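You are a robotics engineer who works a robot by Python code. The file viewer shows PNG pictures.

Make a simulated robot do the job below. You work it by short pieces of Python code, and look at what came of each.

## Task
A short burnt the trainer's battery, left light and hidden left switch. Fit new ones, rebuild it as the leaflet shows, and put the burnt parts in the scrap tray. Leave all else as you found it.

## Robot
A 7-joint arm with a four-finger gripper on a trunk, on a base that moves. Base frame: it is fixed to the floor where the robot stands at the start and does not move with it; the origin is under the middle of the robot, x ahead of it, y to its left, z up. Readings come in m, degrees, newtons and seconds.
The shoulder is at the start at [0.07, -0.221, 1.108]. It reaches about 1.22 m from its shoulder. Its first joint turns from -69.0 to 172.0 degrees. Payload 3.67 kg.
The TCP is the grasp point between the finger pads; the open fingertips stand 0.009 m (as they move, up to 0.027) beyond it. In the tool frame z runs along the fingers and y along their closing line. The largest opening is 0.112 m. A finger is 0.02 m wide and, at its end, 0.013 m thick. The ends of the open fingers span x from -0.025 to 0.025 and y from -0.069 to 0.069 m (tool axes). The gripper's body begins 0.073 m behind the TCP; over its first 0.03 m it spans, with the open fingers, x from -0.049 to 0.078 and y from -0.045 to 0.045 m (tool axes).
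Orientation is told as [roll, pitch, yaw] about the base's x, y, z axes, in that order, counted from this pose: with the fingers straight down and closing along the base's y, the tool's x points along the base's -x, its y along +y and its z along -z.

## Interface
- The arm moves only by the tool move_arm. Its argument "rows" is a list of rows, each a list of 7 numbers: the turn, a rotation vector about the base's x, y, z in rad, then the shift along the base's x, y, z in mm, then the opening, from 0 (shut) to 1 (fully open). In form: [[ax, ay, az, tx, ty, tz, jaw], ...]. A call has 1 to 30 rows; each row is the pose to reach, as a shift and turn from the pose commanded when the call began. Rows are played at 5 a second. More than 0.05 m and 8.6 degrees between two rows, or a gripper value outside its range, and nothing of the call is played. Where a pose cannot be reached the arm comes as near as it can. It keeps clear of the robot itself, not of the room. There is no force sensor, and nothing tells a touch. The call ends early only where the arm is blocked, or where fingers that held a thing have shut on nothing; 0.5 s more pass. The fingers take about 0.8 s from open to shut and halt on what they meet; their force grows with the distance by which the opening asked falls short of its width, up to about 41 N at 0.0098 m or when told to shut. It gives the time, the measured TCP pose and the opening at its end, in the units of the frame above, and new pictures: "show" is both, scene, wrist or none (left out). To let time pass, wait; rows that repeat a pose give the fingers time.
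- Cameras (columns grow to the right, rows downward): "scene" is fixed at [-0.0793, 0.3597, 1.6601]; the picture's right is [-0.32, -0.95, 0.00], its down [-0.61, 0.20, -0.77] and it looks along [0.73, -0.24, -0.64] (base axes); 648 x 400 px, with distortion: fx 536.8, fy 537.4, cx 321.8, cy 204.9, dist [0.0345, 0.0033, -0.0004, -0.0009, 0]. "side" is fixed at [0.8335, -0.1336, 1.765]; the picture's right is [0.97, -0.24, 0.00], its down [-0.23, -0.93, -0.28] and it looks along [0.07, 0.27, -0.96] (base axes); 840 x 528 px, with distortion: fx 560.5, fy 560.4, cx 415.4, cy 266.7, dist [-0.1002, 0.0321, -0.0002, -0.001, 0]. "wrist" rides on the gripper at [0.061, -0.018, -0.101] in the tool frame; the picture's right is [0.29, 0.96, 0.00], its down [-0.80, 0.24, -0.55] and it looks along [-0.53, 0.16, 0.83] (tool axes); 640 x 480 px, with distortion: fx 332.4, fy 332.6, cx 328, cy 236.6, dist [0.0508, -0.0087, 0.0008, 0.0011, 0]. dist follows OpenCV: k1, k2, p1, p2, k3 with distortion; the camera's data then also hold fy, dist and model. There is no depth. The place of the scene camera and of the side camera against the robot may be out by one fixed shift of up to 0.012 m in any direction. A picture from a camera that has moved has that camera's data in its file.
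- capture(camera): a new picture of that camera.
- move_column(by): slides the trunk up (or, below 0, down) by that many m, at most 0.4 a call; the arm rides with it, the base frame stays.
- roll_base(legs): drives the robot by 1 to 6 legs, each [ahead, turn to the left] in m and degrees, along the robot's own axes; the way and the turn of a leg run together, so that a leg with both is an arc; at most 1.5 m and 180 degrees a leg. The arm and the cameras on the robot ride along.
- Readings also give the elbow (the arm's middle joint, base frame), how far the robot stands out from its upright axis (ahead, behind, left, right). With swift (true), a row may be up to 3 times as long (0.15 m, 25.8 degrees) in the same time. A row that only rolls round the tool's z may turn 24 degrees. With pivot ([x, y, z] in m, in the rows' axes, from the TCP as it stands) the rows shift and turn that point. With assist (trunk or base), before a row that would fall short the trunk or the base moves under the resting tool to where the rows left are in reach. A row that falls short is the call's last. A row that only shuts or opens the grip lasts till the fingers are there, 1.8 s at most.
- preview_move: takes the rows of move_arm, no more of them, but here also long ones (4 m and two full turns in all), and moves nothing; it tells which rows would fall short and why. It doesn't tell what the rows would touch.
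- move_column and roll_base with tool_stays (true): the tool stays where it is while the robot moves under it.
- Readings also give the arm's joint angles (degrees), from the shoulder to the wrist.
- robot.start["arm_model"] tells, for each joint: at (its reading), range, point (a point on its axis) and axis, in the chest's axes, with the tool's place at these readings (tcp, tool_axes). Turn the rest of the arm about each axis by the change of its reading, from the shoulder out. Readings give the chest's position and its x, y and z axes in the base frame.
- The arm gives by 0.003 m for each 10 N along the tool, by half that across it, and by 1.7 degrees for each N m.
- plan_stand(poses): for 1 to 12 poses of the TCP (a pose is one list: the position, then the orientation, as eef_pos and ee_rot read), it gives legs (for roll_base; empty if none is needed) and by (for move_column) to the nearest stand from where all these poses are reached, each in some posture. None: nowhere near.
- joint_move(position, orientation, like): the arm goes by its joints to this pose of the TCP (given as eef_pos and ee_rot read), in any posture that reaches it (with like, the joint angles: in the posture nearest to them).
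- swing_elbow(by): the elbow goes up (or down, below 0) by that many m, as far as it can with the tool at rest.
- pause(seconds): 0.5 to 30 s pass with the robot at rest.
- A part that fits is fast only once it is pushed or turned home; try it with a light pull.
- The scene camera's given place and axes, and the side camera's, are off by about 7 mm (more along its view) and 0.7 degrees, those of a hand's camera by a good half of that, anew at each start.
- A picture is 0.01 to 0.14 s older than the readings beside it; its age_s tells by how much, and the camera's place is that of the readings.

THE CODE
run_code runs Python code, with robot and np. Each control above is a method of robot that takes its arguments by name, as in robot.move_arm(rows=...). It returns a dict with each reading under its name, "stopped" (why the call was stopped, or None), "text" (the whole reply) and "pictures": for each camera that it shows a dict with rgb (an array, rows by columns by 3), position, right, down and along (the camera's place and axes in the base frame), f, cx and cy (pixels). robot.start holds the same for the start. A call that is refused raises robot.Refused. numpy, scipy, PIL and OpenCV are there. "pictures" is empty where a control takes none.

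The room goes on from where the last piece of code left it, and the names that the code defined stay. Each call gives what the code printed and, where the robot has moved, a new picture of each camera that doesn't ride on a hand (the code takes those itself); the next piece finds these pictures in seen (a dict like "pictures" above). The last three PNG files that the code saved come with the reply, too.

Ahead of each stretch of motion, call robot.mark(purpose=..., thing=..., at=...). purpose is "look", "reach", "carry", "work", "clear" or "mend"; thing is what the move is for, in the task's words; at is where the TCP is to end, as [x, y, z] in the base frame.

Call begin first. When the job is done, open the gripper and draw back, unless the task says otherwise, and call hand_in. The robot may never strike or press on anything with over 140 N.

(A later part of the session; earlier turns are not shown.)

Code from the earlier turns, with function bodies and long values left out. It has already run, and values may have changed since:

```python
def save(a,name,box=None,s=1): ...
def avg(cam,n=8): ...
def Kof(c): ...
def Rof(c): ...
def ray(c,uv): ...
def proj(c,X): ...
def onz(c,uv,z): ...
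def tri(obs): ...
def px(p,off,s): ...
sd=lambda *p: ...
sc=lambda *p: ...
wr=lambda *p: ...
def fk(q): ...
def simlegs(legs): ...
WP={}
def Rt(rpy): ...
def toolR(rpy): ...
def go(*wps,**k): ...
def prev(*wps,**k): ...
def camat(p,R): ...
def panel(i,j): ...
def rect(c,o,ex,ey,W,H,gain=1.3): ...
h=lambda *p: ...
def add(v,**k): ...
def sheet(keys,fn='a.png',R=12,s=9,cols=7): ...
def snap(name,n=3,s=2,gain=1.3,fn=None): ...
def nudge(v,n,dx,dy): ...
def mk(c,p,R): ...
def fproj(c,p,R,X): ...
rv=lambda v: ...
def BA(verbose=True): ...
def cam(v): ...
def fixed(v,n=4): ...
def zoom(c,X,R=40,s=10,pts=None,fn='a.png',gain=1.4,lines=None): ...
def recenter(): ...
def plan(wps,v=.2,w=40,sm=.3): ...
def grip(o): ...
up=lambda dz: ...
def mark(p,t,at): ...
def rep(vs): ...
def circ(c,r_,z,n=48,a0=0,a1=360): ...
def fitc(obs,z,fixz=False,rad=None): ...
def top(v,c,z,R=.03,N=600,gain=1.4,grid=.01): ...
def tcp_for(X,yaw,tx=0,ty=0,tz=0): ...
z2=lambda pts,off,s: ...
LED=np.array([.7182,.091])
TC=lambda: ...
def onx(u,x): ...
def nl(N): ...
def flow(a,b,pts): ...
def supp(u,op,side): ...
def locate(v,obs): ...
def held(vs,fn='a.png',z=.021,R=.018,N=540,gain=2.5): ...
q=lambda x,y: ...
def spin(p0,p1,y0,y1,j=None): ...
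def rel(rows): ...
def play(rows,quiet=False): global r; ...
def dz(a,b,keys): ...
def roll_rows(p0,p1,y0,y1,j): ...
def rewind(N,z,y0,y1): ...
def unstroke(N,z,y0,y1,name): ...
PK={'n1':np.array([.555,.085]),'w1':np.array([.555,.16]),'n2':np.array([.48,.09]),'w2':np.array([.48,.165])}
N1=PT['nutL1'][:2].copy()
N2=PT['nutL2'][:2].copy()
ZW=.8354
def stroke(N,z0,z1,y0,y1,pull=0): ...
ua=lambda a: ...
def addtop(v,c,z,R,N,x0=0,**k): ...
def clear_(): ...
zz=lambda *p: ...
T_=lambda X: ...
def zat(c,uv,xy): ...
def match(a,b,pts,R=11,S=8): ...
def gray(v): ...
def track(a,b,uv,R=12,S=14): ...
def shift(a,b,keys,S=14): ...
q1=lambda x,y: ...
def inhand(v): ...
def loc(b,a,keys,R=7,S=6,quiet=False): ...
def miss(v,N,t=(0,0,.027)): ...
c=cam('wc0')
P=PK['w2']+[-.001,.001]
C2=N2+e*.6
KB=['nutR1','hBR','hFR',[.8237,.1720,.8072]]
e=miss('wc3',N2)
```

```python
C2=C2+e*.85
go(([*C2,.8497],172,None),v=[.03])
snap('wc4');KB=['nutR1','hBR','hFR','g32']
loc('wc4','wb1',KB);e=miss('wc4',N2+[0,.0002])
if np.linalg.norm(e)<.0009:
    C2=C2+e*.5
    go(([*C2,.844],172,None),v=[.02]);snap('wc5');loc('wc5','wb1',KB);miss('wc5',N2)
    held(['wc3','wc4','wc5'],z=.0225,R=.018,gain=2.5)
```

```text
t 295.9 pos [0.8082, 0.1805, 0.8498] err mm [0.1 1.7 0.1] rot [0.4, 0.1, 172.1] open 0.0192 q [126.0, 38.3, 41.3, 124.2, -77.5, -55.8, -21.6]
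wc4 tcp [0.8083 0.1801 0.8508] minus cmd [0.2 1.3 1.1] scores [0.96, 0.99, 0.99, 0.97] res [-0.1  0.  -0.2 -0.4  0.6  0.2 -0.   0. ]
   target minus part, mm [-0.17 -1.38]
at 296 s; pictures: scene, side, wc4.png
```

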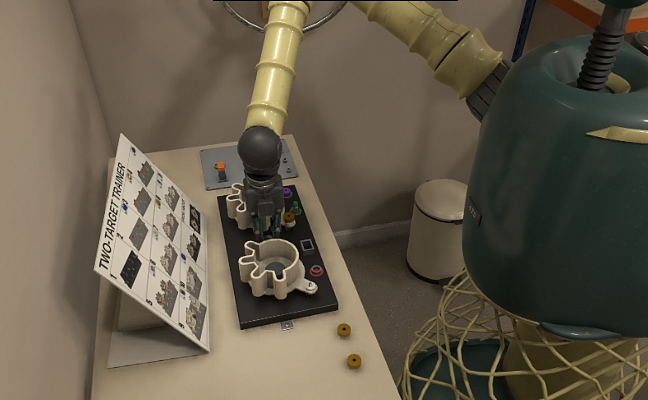

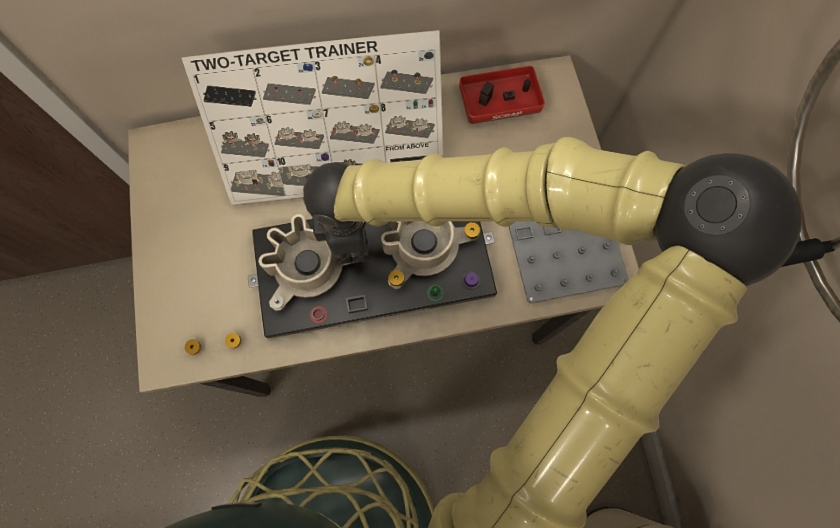

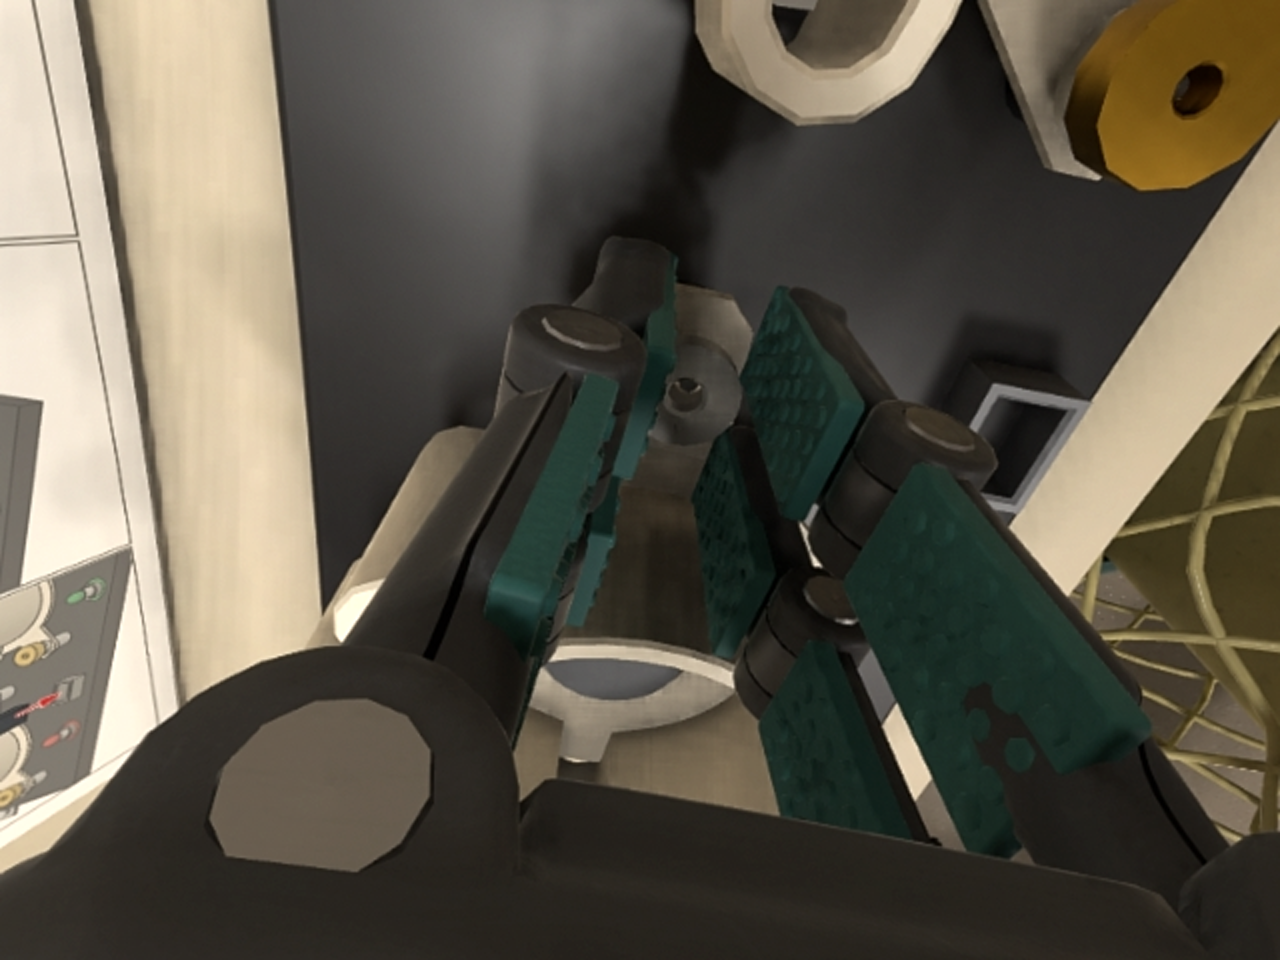

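```python
held(['wa8','wa9','wc4'],z=.0275,R=.010,gain=3.5)
print(C2,[WP[v]['cmd'] for v in ['wa7','wa8','wa9','wa10']])
```

```text
[0.8081 0.1788] [array([0.6543, 0.1248, 0.878 ]), array([0.656 , 0.1239, 0.853 ]), array([0.6551, 0.1252, 0.8354]), array([0.6551, 0.1252, 0.868 ])]
at 296 s; pictures: a.png
```

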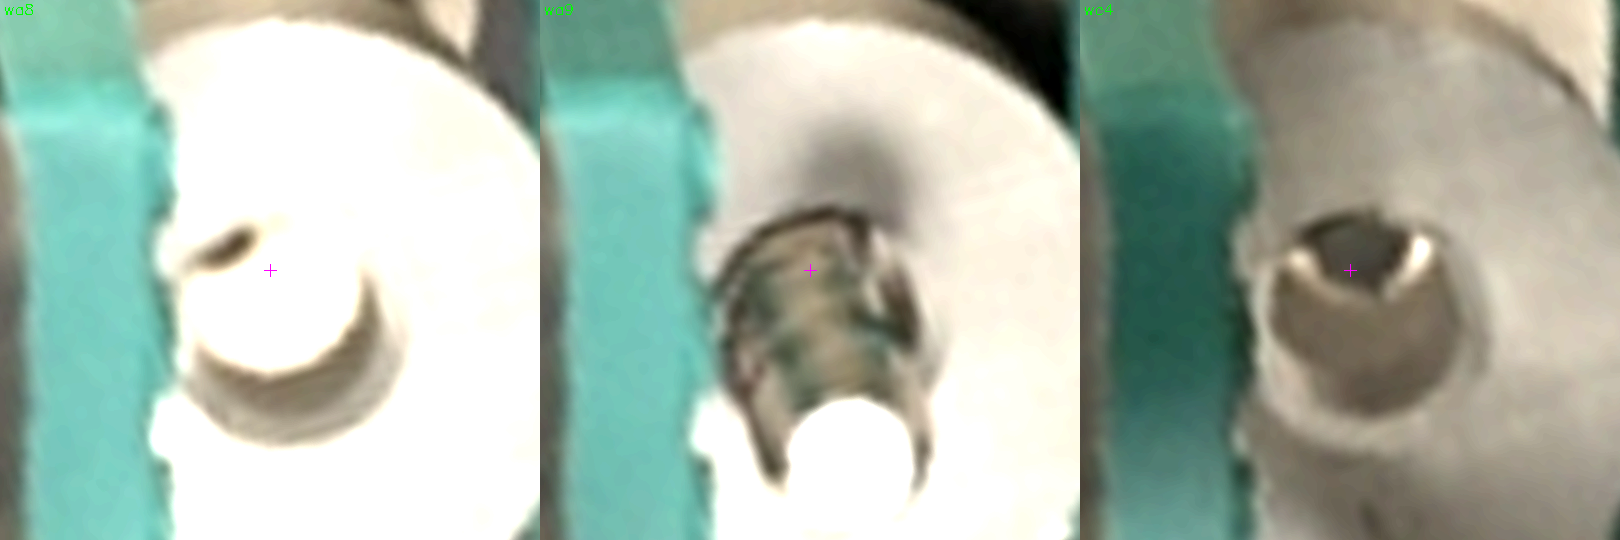

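```python
C2=C2+[0,-.0005]
go(([*C2,.846],172,None),([*C2,ZW],172,None),v=[.015,.025]);snap('wc5');loc('wc5','wb1',KB);miss('wc5',N2)
held(['wb2','wc4','wc5'],z=.0225,R=.018,gain=2.5)
```

```text
t 297.3 pos [0.8082, 0.1789, 0.8349] err mm [ 0.1  0.6 -0.5] rot [0.3, 0.0, 172.1] open 0.0192 q [125.0, 37.8, 40.4, 124.2, -78.9, -54.5, -20.8]
wc5 tcp [0.8096 0.1791 0.8378] minus cmd [1.5 0.8 2.4] scores [0.34, 0.99, 0.95, 0.17] res [-2.1 -0.4  1.   0.4]
   target minus part, mm [-1.5  -0.72]
at 297 s; pictures: scene, side, wc5.png, a.png
```

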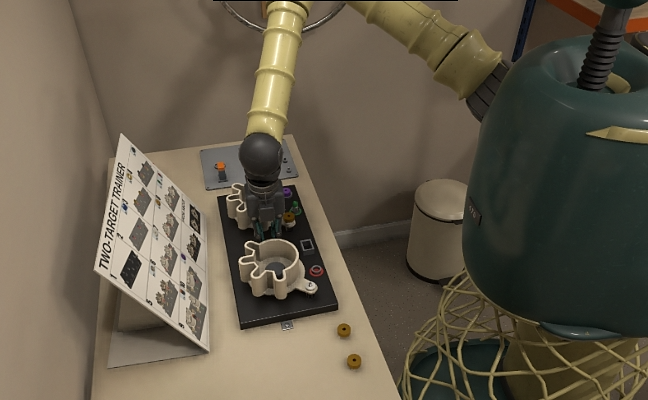

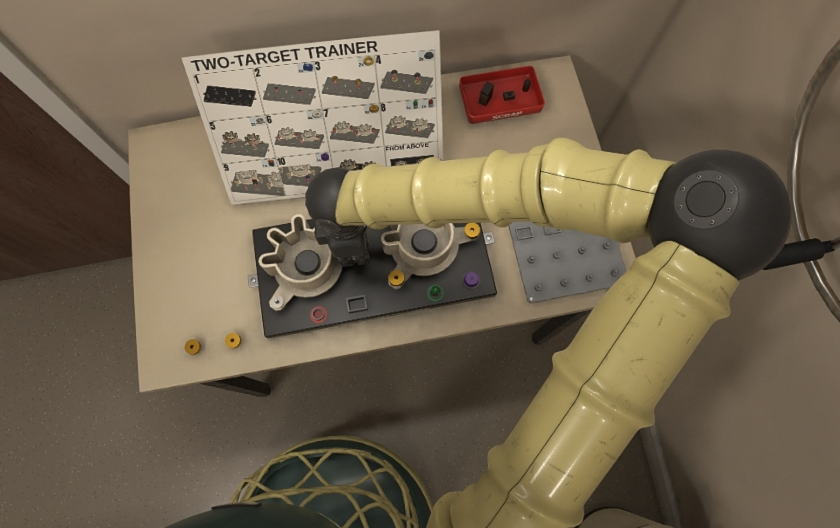

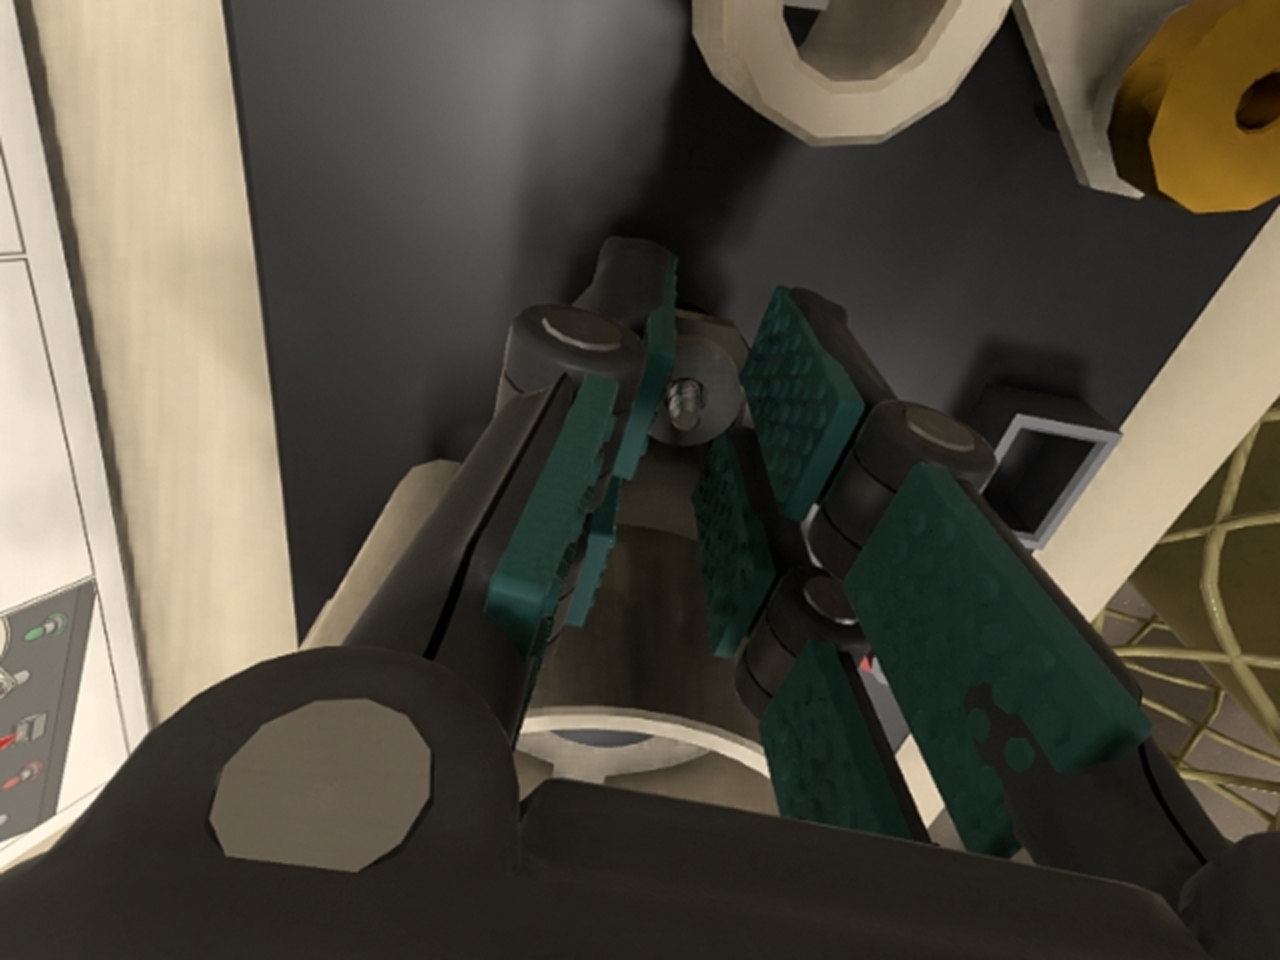

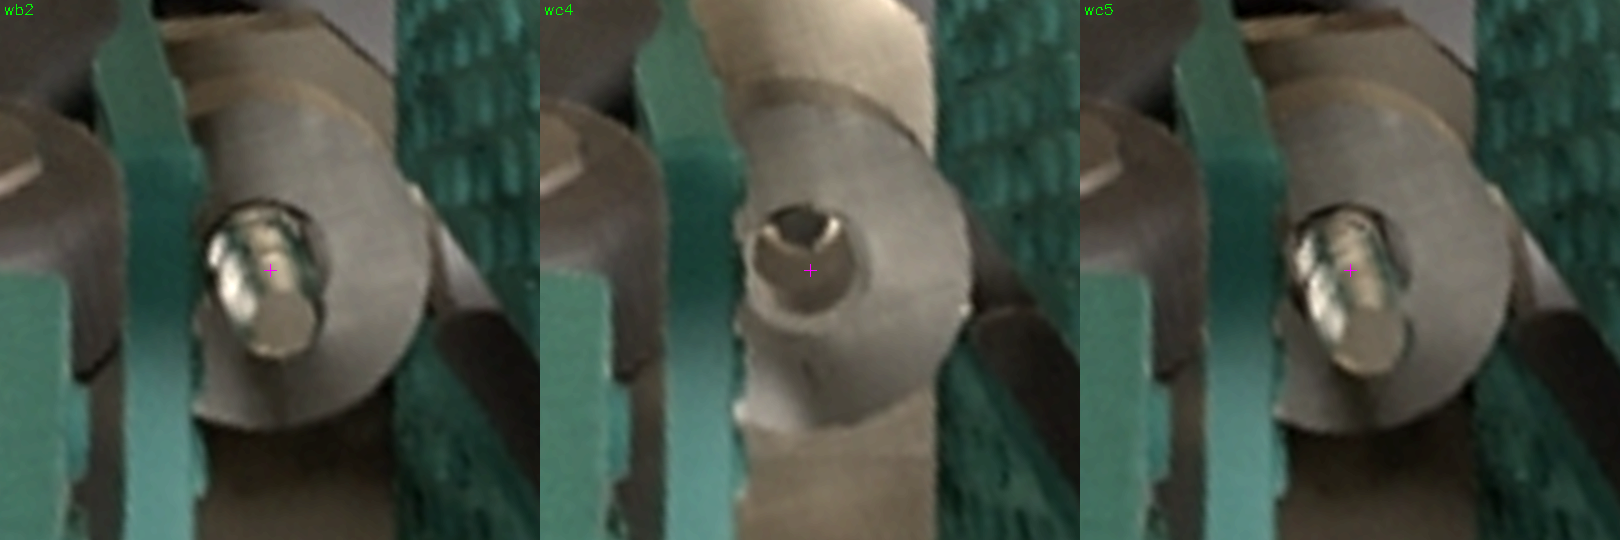

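```python
for v in WP:
    if v[0] in 'nm' and 'cmd' in WP[v]: print(v,WP[v]['cmd'],WP[v]['pos'],WP[v]['rot'],WP[v]['open'])
mark('clear','right washer',[*C2,.905])
grip(.031)
go(([*C2,.868],None,None),v=[.09]);snap('wc6',s=1)
mark('reach','front thumb nut',[*PK['n1'],.7945])
go(([*C2,.895],None,None),([.785,.17,.908],180,None),([.60,.10,.905],245,.04),([*PK['n1'],.86],266.4,.04),([*PK['n1'],.82],266.4,.04),v=[.12,.15,.2,.15,.1],w=42)
snap('na1')
save(top('na1',PK['n1'],.7745,R=.025),'b.png')
```

```text
n1 [0.6543 0.1245 0.885 ] [0.6541 0.1255 0.8844] [ 0.   0.2 56.6] 0.0425
n2 [0.654  0.1244 0.8454] [0.6539 0.1247 0.8454] [ 0.2  0.2 56.8] 0.0258
n3 [0.654  0.1244 0.8504] [0.6539 0.1247 0.8454] [ 0.1  0.3 56.8] 0.0258
n4 [0.654  0.1244 0.8486] [0.6542 0.1244 0.8474] [-0.1  0.4 56.6] 0.0256
n5 [0.654  0.1244 0.8491] [0.6545 0.1245 0.8474] [ 0.   0.2 92.1] 0.0256
n6 [0.654  0.1244 0.8501] [0.6547 0.1249 0.8479] [   0.     0.4 -147.7] 0.0256
n7 [0.654  0.1244 0.8511] [0.6546 0.1244 0.8495] [  0.1   0.1 -33.3] 0.0256
n8 [0.654  0.1244 0.8494] [0.6549 0.1257 0.8494] [ 0.1  0.  26.5] 0.0258
n9 [0.654  0.1244 0.8529] [0.6546 0.1253 0.8514] [ -0.2   0.2 176.5] 0.0258
n10 [0.654  0.1244 0.8539] [0.6543 0.1247 0.8513] [  0.1  -0.2 -33.5] 0.0252
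n11 [0.654  0.1244 0.8518] [0.6539 0.1245 0.8485] [  0.1   0.1 -33.3] 0.0254
n12 [0.654  0.1244 0.8522] [0.6535 0.1263 0.8495] [  0.3   0.  -33.8] 0.0253
n13 [0.654  0.1244 0.8552] [0.6536 0.1263 0.8495] [  0.2   0.  -33.9] 0.0253
n14 [0.654  0.1244 0.8532] [0.6524 0.1262 0.8522] [  0.1  -0.2 -33.2] 0.0257
n15 [0.5547 0.0849 0.8299] [0.5552 0.0859 0.8304] [  0.1  -0.1 -93.4] 0.0257
n16 [0.5547 0.0849 0.7904] [0.5556 0.0852 0.7936] [  0.3  -0.1 -93.3] 0.0257
m1 [0.808  0.1781 0.8748] [0.8082 0.1792 0.8739] [ 0.3  0.1 -3.5] 0.0363
m2 [0.808  0.1781 0.8485] [0.8088 0.1783 0.847 ] [ -0.2   0.1 -33.5] 0.0251
m3 [0.808  0.1781 0.8495] [0.8081 0.1792 0.8481] [  0.2   0.2 -33.6] 0.0255
m4 [0.808  0.1781 0.85  ] [0.807  0.1792 0.8492] [  0.    0.3 -93.5] 0.0257
m5 [0.808  0.1781 0.8505] [0.8084 0.1783 0.8515] [ -0.2   0.4 -93.3] 0.0255
m6 [0.808  0.1781 0.854 ] [0.8076 0.1808 0.8494] [  0.2   0.2 -93.3] 0.0256
m7 [0.808  0.1781 0.8543] [0.8057 0.1795 0.8531] [   0.1    0.  -123.3] 0.0256
m8 [0.4799 0.0898 0.8148] [0.4782 0.089  0.8145] [  0.2   0.2 176.3] 0.0256
t 297.8 pos [0.8077, 0.1793, 0.8347] err mm [-0.4  1.  -0.7] rot [0.4, 0.0, 172.1] open 0.0304 q [125.0, 37.7, 40.4, 124.2, -78.9, -54.5, -20.8]
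t 298.9 pos [0.8086, 0.1791, 0.8663] err mm [ 0.5  0.8 -1.7] rot [0.2, 0.0, 172.2] open 0.0304 q [127.5, 39.0, 41.9, 124.6, -76.1, -57.1, -22.4]
t 302.6 pos [0.5535, 0.0873, 0.8203] err mm [-1.5  2.3  0.3] rot [0.1, 0.1, -93.7] open 0.0392 q [115.2, 13.8, 58.2, 129.0, -84.9, -56.0, -78.9]
at 303 s; pictures: scene, side, wc6.png, na1.png, b.png
```

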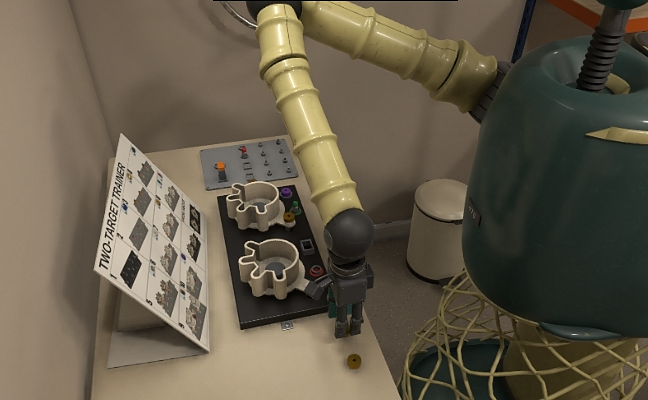

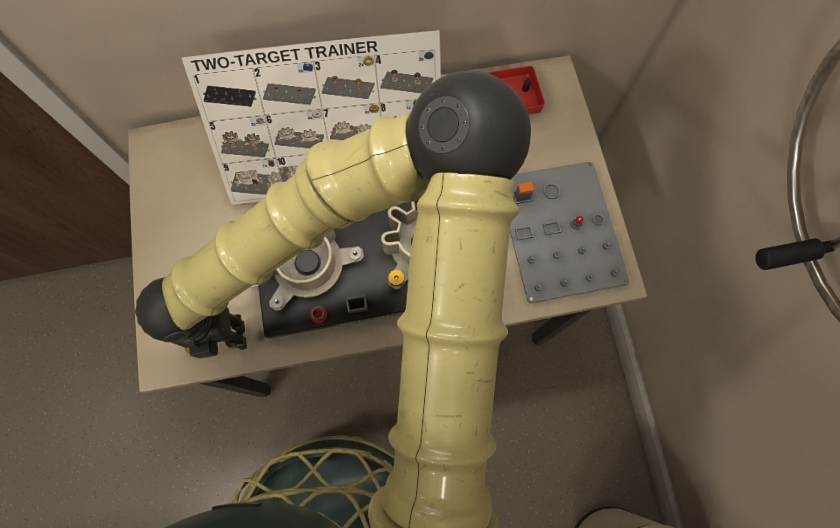

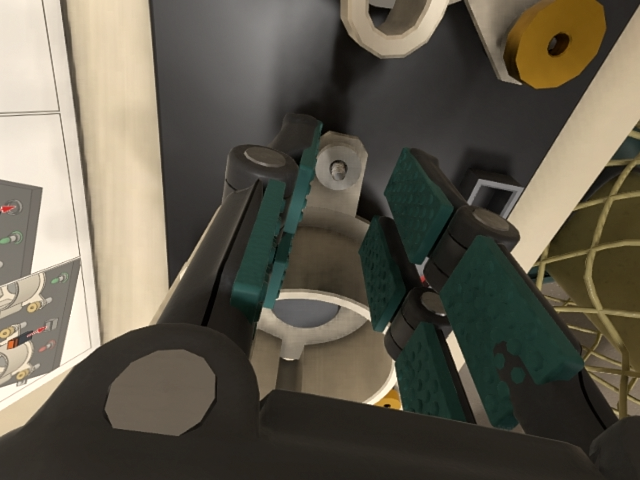

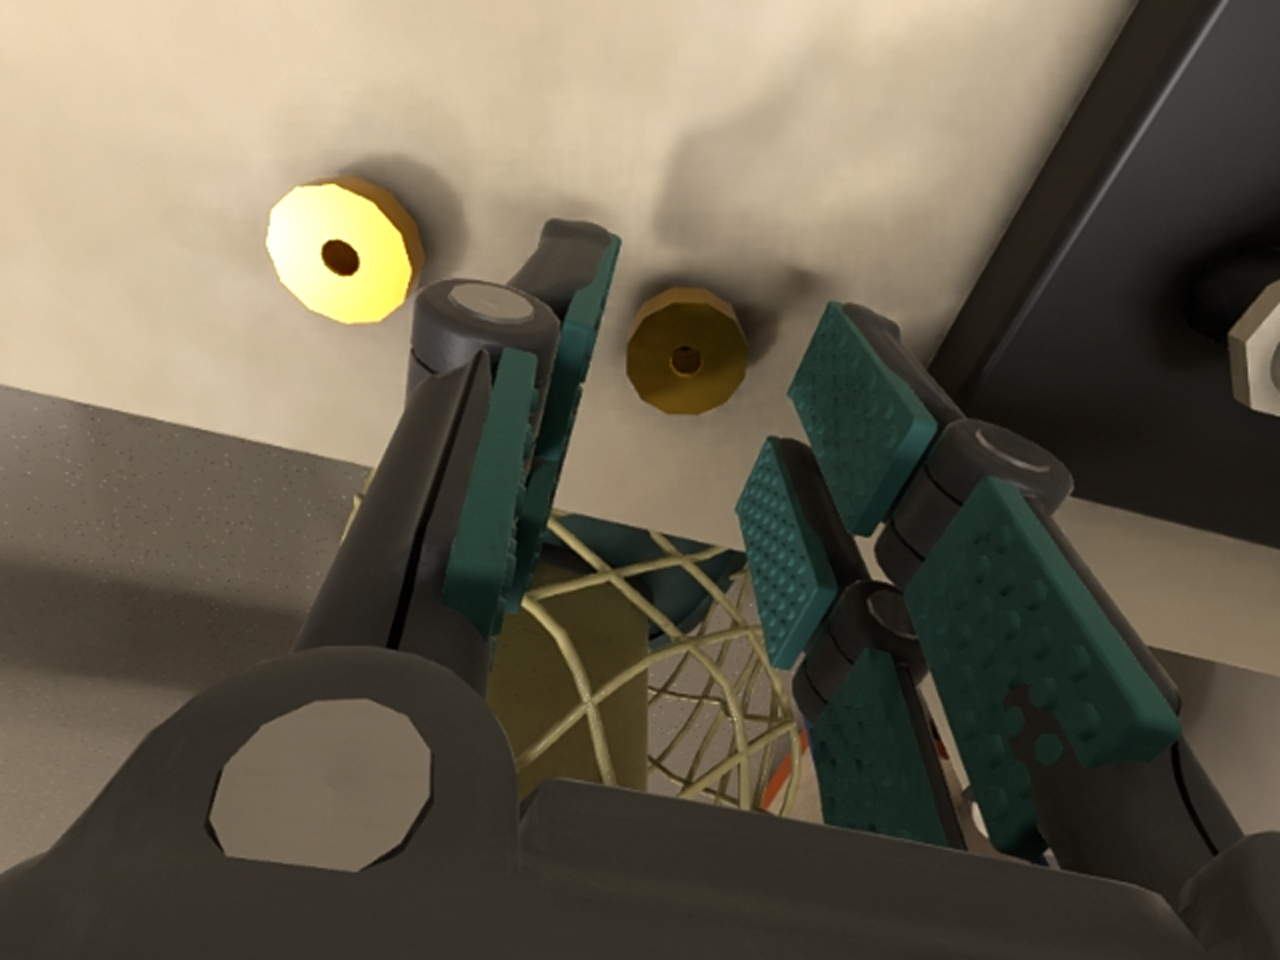

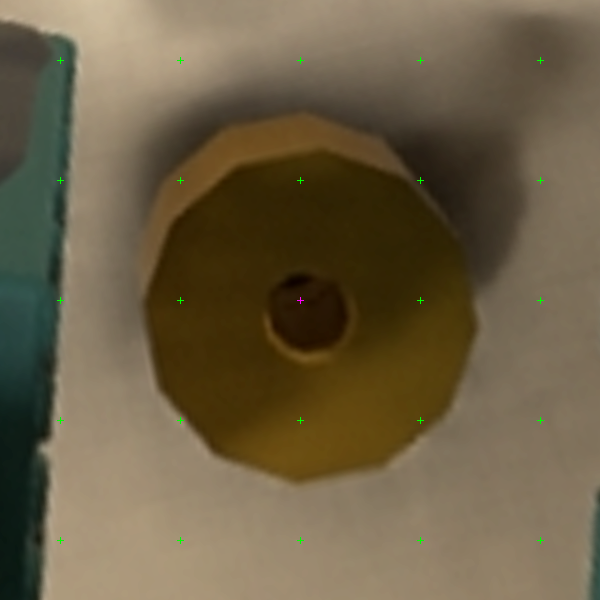

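```python
P=PK['n1']+[.0008,-.0013]
go(([*P,.802],None,None),([*P,.795],None,None),v=[.08,.04])
grip(.016)
snap('na2',s=1)
held(['n4','m2','na2'],z=.021,R=.018,gain=2.5)
```

```text
t 303.8 pos [0.555, 0.0844, 0.7953] err mm [-0.8  0.7  0.3] rot [0.1, 0.1, -93.7] open 0.0392 q [113.2, 13.1, 56.4, 128.8, -88.3, -54.9, -77.3]
t 304.3 pos [0.5553, 0.0845, 0.795] err mm [-0.5  0.8  0. ] rot [0.1, 0.1, -93.7] open 0.0253 q [113.2, 13.2, 56.4, 128.8, -88.3, -54.9, -77.3]
at 304 s; pictures: scene, side, na2.png, a.png
```

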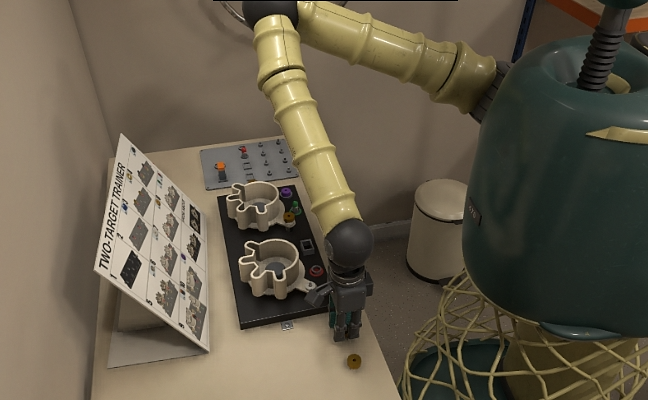

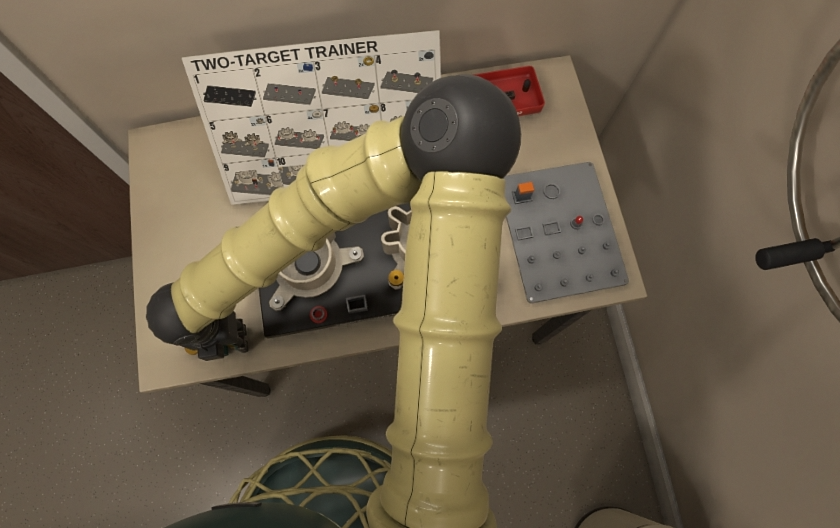

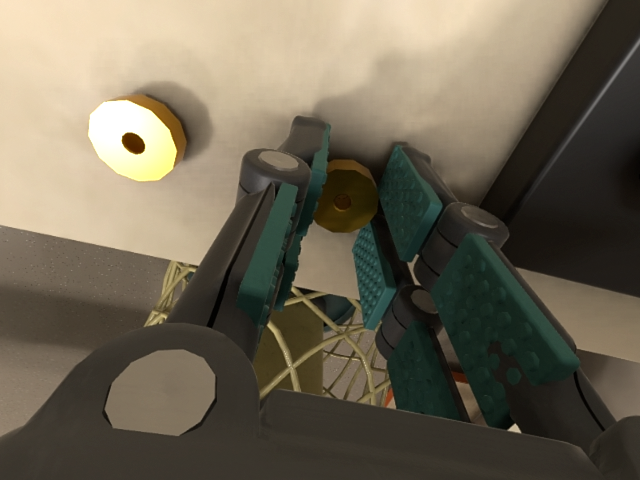

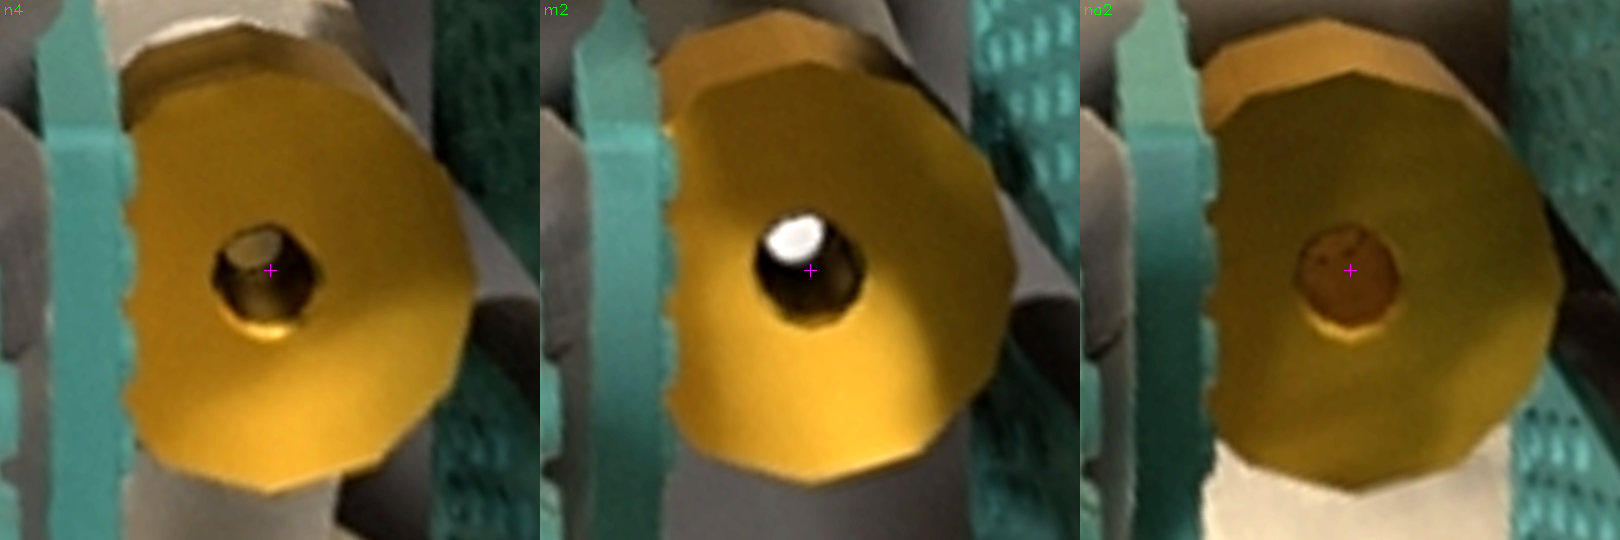

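```python
mark('carry','front thumb nut',[*N1,.851])
C1=N1+[0,-.0003]
go((up(.035),272,None),([.60,.10,.875],298,None),([*C1,.876],326.4,None),([*C1,.860],326.4,None),v=[.1,.15,.12,.05],w=42)
snap('na3')
save(np.clip(WP['n7']['rgb']*1.3,0,255).astype(np.uint8),'b.png',None,2)
```

```text
t 307.1 pos [0.6556, 0.1253, 0.861] err mm [1.3 0.8 1. ] rot [-0.1, 0.1, -33.6] open 0.0253 q [116.2, 29.4, 59.0, 129.6, -82.2, -62.6, -153.6]
at 307 s; pictures: scene, side, na3.png, b.png
```

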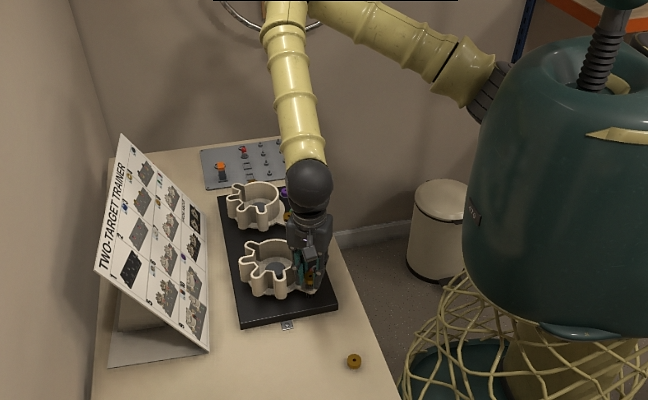

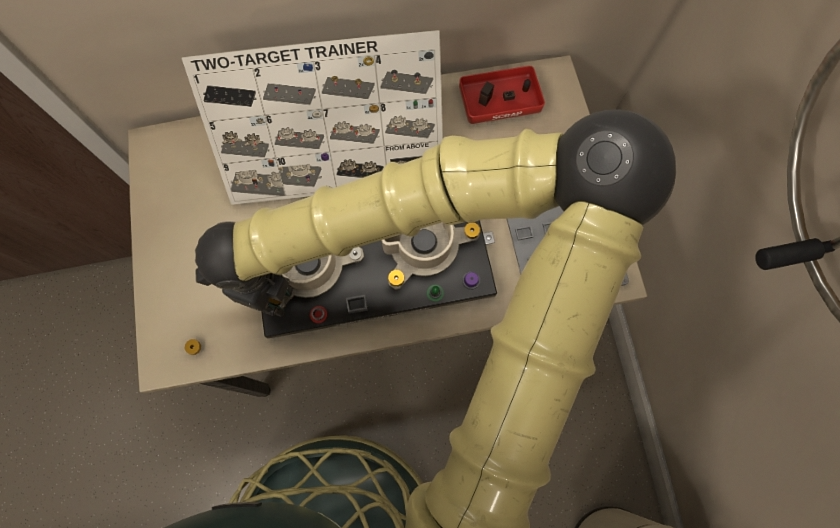

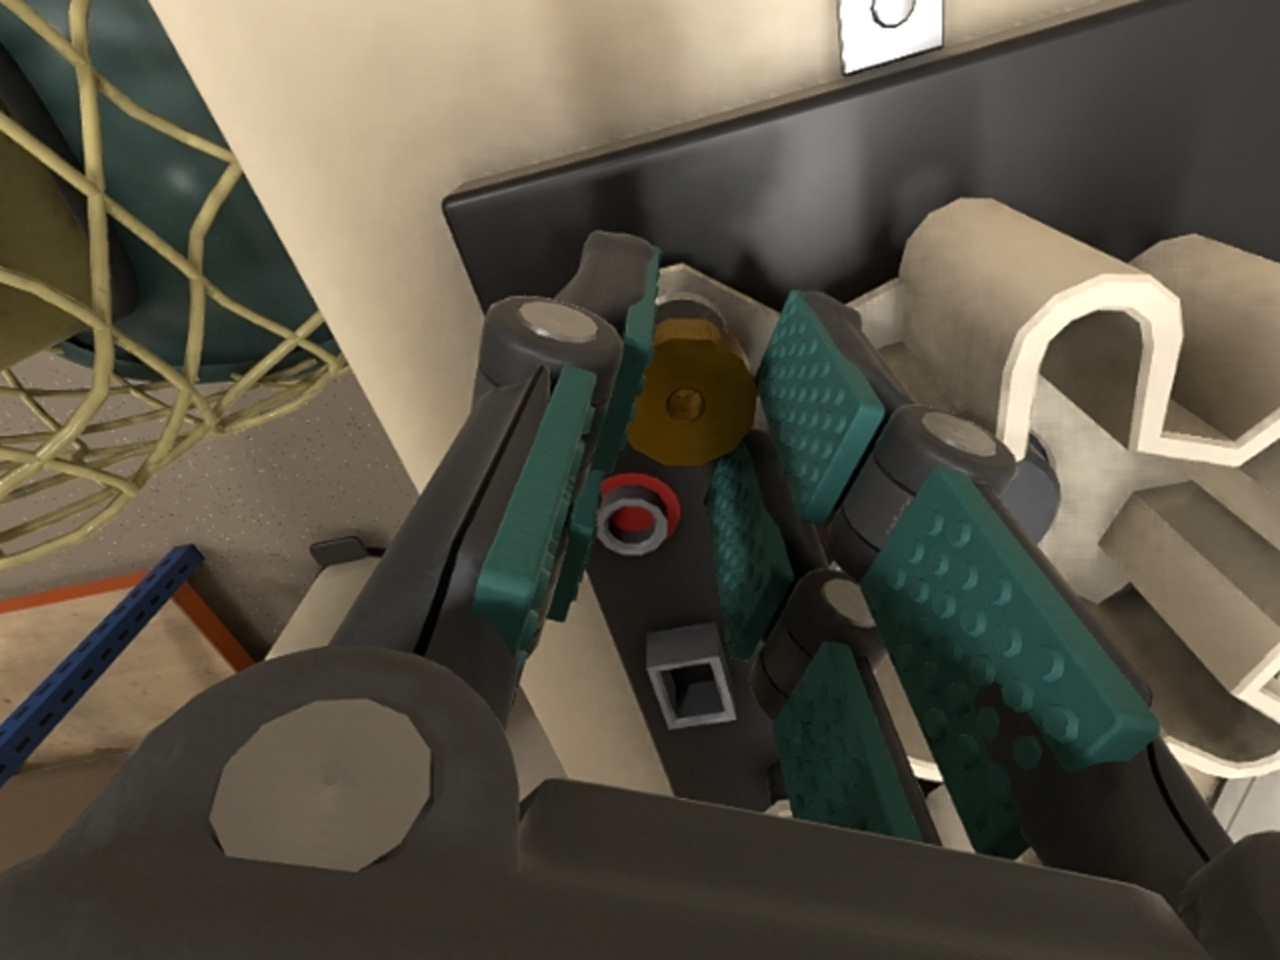

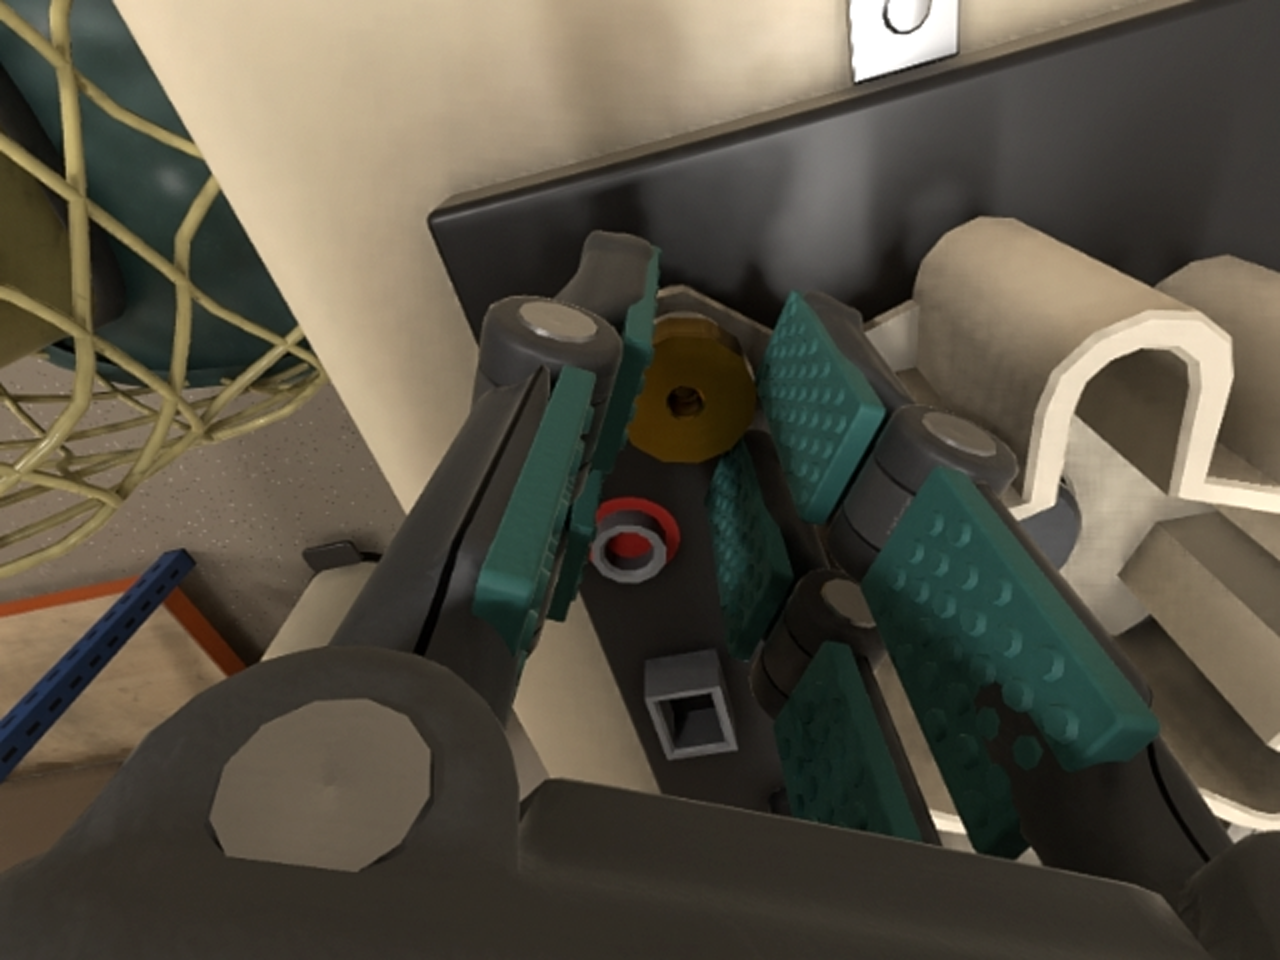

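```python
K1=['bFL',list(onz(cam('n7'),h(857,80),.762)),list(onz(cam('n7'),h(957,52),.762)),[*LED,.791],'hFL','hBL','hFR','hBR']
def relm(v,ref,K,t=.03):
    loc(v,ref,K);c0=cam(ref);c=cam(v);t=np.array([0,0,t]);e=(c0['p']+c0['M']@t)-(c['p']+c['M']@t);print('   ',ref,'minus now, mm',(e*1e3).round(2));return e
E=[relm('na3',v,K1) for v in ['n7','n10','n11','n12','n14']]
held(['n7','n11','na3'],z=.021,R=.018,gain=2.5)
```

```text
na3 tcp [0.6555 0.1238 0.86  ] minus cmd [ 1.2 -0.7  0. ] scores [1.0, 0.99, 0.99, 0.99, 0.99, 0.97, 0.99, 0.99] res [-0.1  0.3  0.2 -0.2 -0.2  0.   0.  -0.2 -0.  -0.   0.2  0.2 -0.   0.  -0.  -0.1]
    n7 minus now, mm [ -0.6    0.4  -11.76]
na3 tcp [0.6552 0.1242 0.8623] minus cmd [ 0.9 -0.3  2.3] scores [1.0, 0.99, 0.99, 0.99, 0.98, 0.97, 0.99, 0.98] res [-0.1 -0.1 -0.1  0.  -0.  -0.   0.1 -0.  -0.1  0.   0.3  0.2  0.3  0.  -0.2 -0.1]
    n10 minus now, mm [-0.82  0.32 -9.62]
na3 tcp [0.6551 0.1239 0.8624] minus cmd [ 0.8 -0.6  2.4] scores [1.0, 0.99, 0.99, 0.99, 0.99, 0.96, 0.99, 0.99] res [ 0.2 -0.  -0.1 -0.  -0.  -0.1 -0.1 -0.  -0.1  0.2  0.1  0.1 -0.1 -0.   0.1 -0.1]
    n11 minus now, mm [ -0.79   0.45 -11.89]
na3 tcp [0.655  0.1246 0.8618] minus cmd [0.7 0.1 1.8] scores [1.0, 0.99, 0.99, 0.99, 0.99, 0.98, 0.99, 0.99] res [-0.2 -0.2 -0.2  0.1  0.   0.   0.   0.1  0.1  0.   0.1  0.   0.  -0.   0.1 -0. ]
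    n12 minus now, mm [ -0.97   0.58 -10.43]
na3 tcp [0.6552 0.1239 0.8604] minus cmd [ 0.9 -0.6  0.4] scores [1.0, 0.99, 0.99, 0.99, 0.98, 0.98, 0.98, 0.98] res [-0.4  0.  -0.  -0.1 -0.   0.2  0.1 -0.   0.  -0.1  0.1  0.1  0.2  0.1  0.  -0.4]
    n14 minus now, mm [-1.76  0.76 -7.44]
at 307 s; pictures: a.png
```

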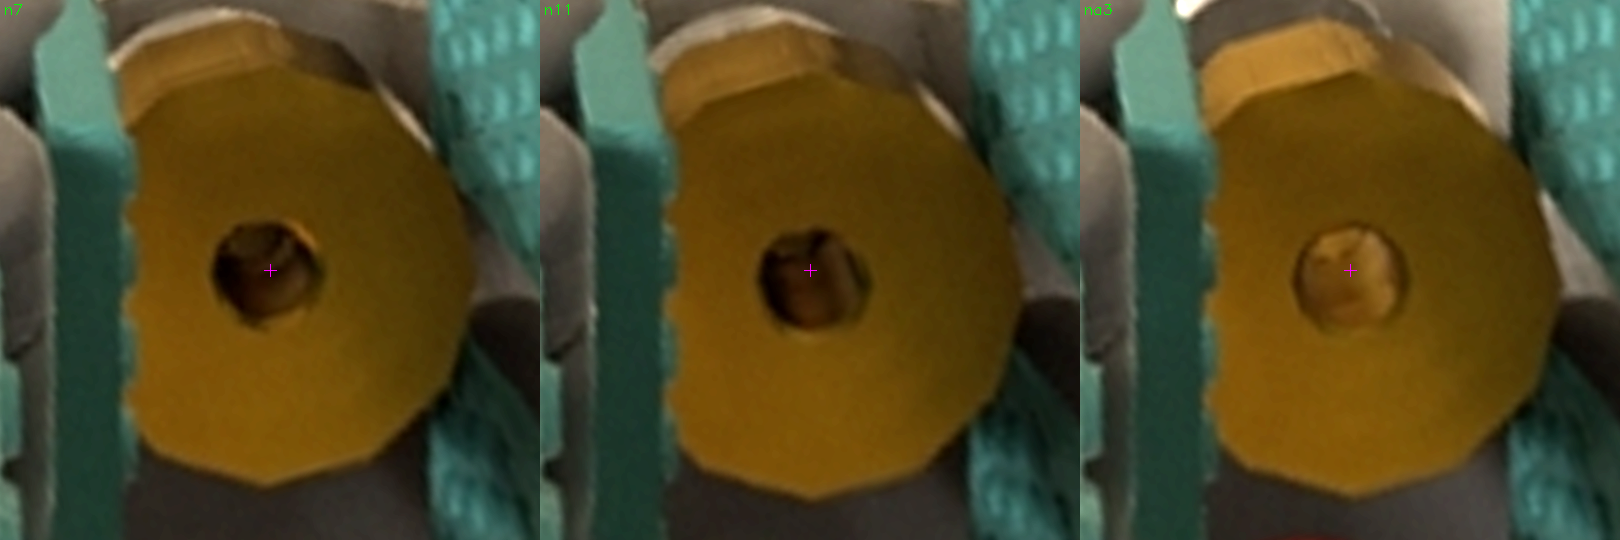

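```python
C1=C1+[-.0006,.0003]
go(([*C1,.8565],None,None),v=[.02]);snap('na4',s=1);e=relm('na4','n11',K1)
if np.linalg.norm(e[:2])<.001:
    C1=C1+e[:2]*.6
    go(([*C1,.8495],None,None),v=[.015]);snap('na5',s=1);e=relm('na5','n11',K1)
    held(['n11','na4','na5'],z=.021,R=.018,gain=2.5)
```

```text
t 308.0 pos [0.6524, 0.1243, 0.8566] err mm [-1.3 -0.5  0.1] rot [-0.1, 0.2, -33.7] open 0.0253 q [115.9, 29.0, 58.8, 129.5, -82.7, -62.3, -153.1]
na4 tcp [0.653  0.1241 0.8576] minus cmd [-0.7 -0.8  1.1] scores [1.0, 0.99, 1.0, 0.99, 0.99, 0.99, 0.99, 0.99] res [-0.1 -0.2 -0.2  0.1  0.   0.   0.1 -0.1  0.2 -0.1 -0.1  0.   0.2  0.1 -0.   0.2]
    n11 minus now, mm [ 1.3   0.31 -7.07]
at 308 s; pictures: scene, side, na4.png
```

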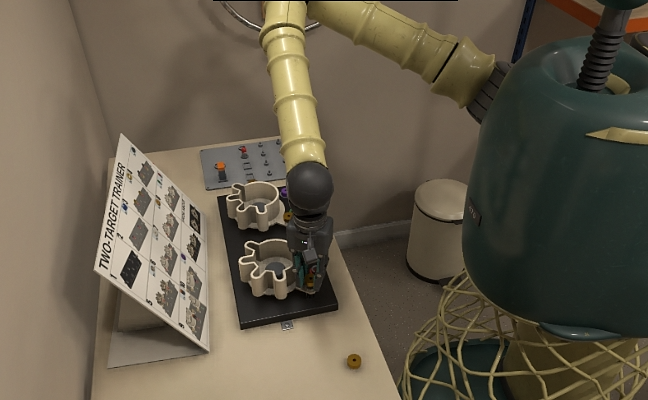

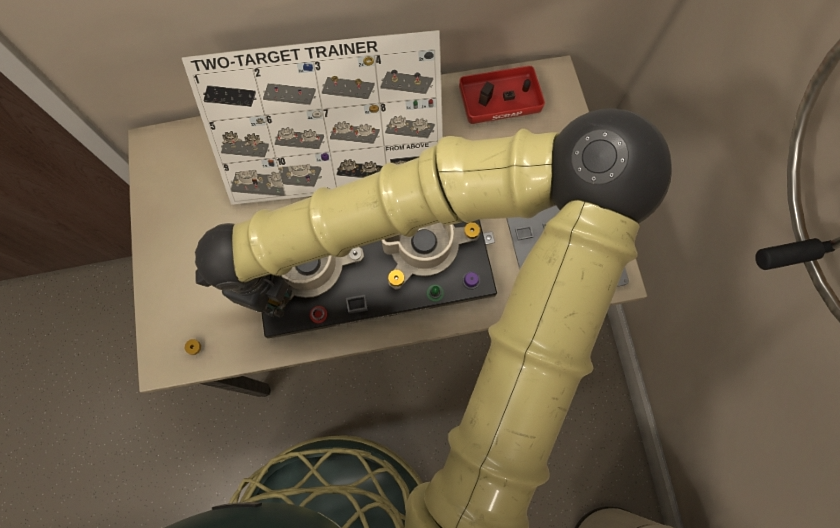

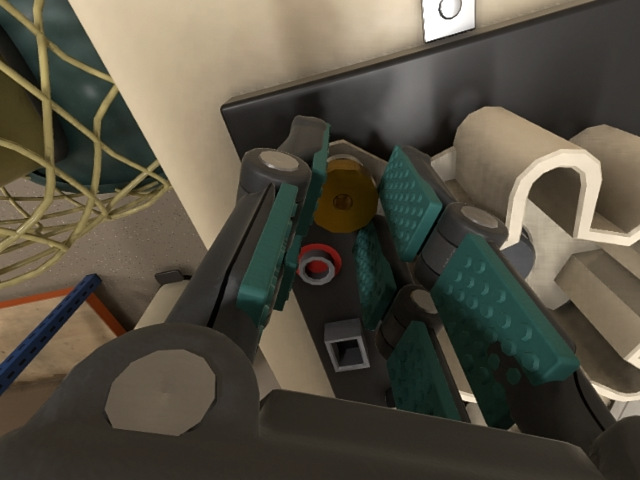

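```python
C1=np.array([.6545,.1250])
go(([*C1,.8555],None,None),([*C1,.8495],None,None),v=[.008,.015]);snap('na5',s=1);e=relm('na5','n11',K1)
held(['n11','na4','na5'],z=.021,R=.018,gain=2.5)
```

```text
t 309.2 pos [0.6545, 0.1264, 0.8513] err mm [0.  1.4 1.8] rot [0.0, 0.1, -33.7] open 0.0253 q [115.6, 28.8, 58.3, 129.4, -83.2, -62.0, -153.0]
na5 tcp [0.6543 0.1242 0.8529] minus cmd [-0.2 -0.8  3.4] scores [1.0, 0.99, 1.0, 0.99, 0.99, 0.99, 0.99, 0.98] res [-0.1  0.1  0.1 -0.  -0.1  0.  -0.1 -0.1 -0.   0.  -0.  -0.   0.1  0.1  0.1  0. ]
    n11 minus now, mm [-0.01  0.06 -2.37]
at 309 s; pictures: scene, side, na5.png, a.png
```

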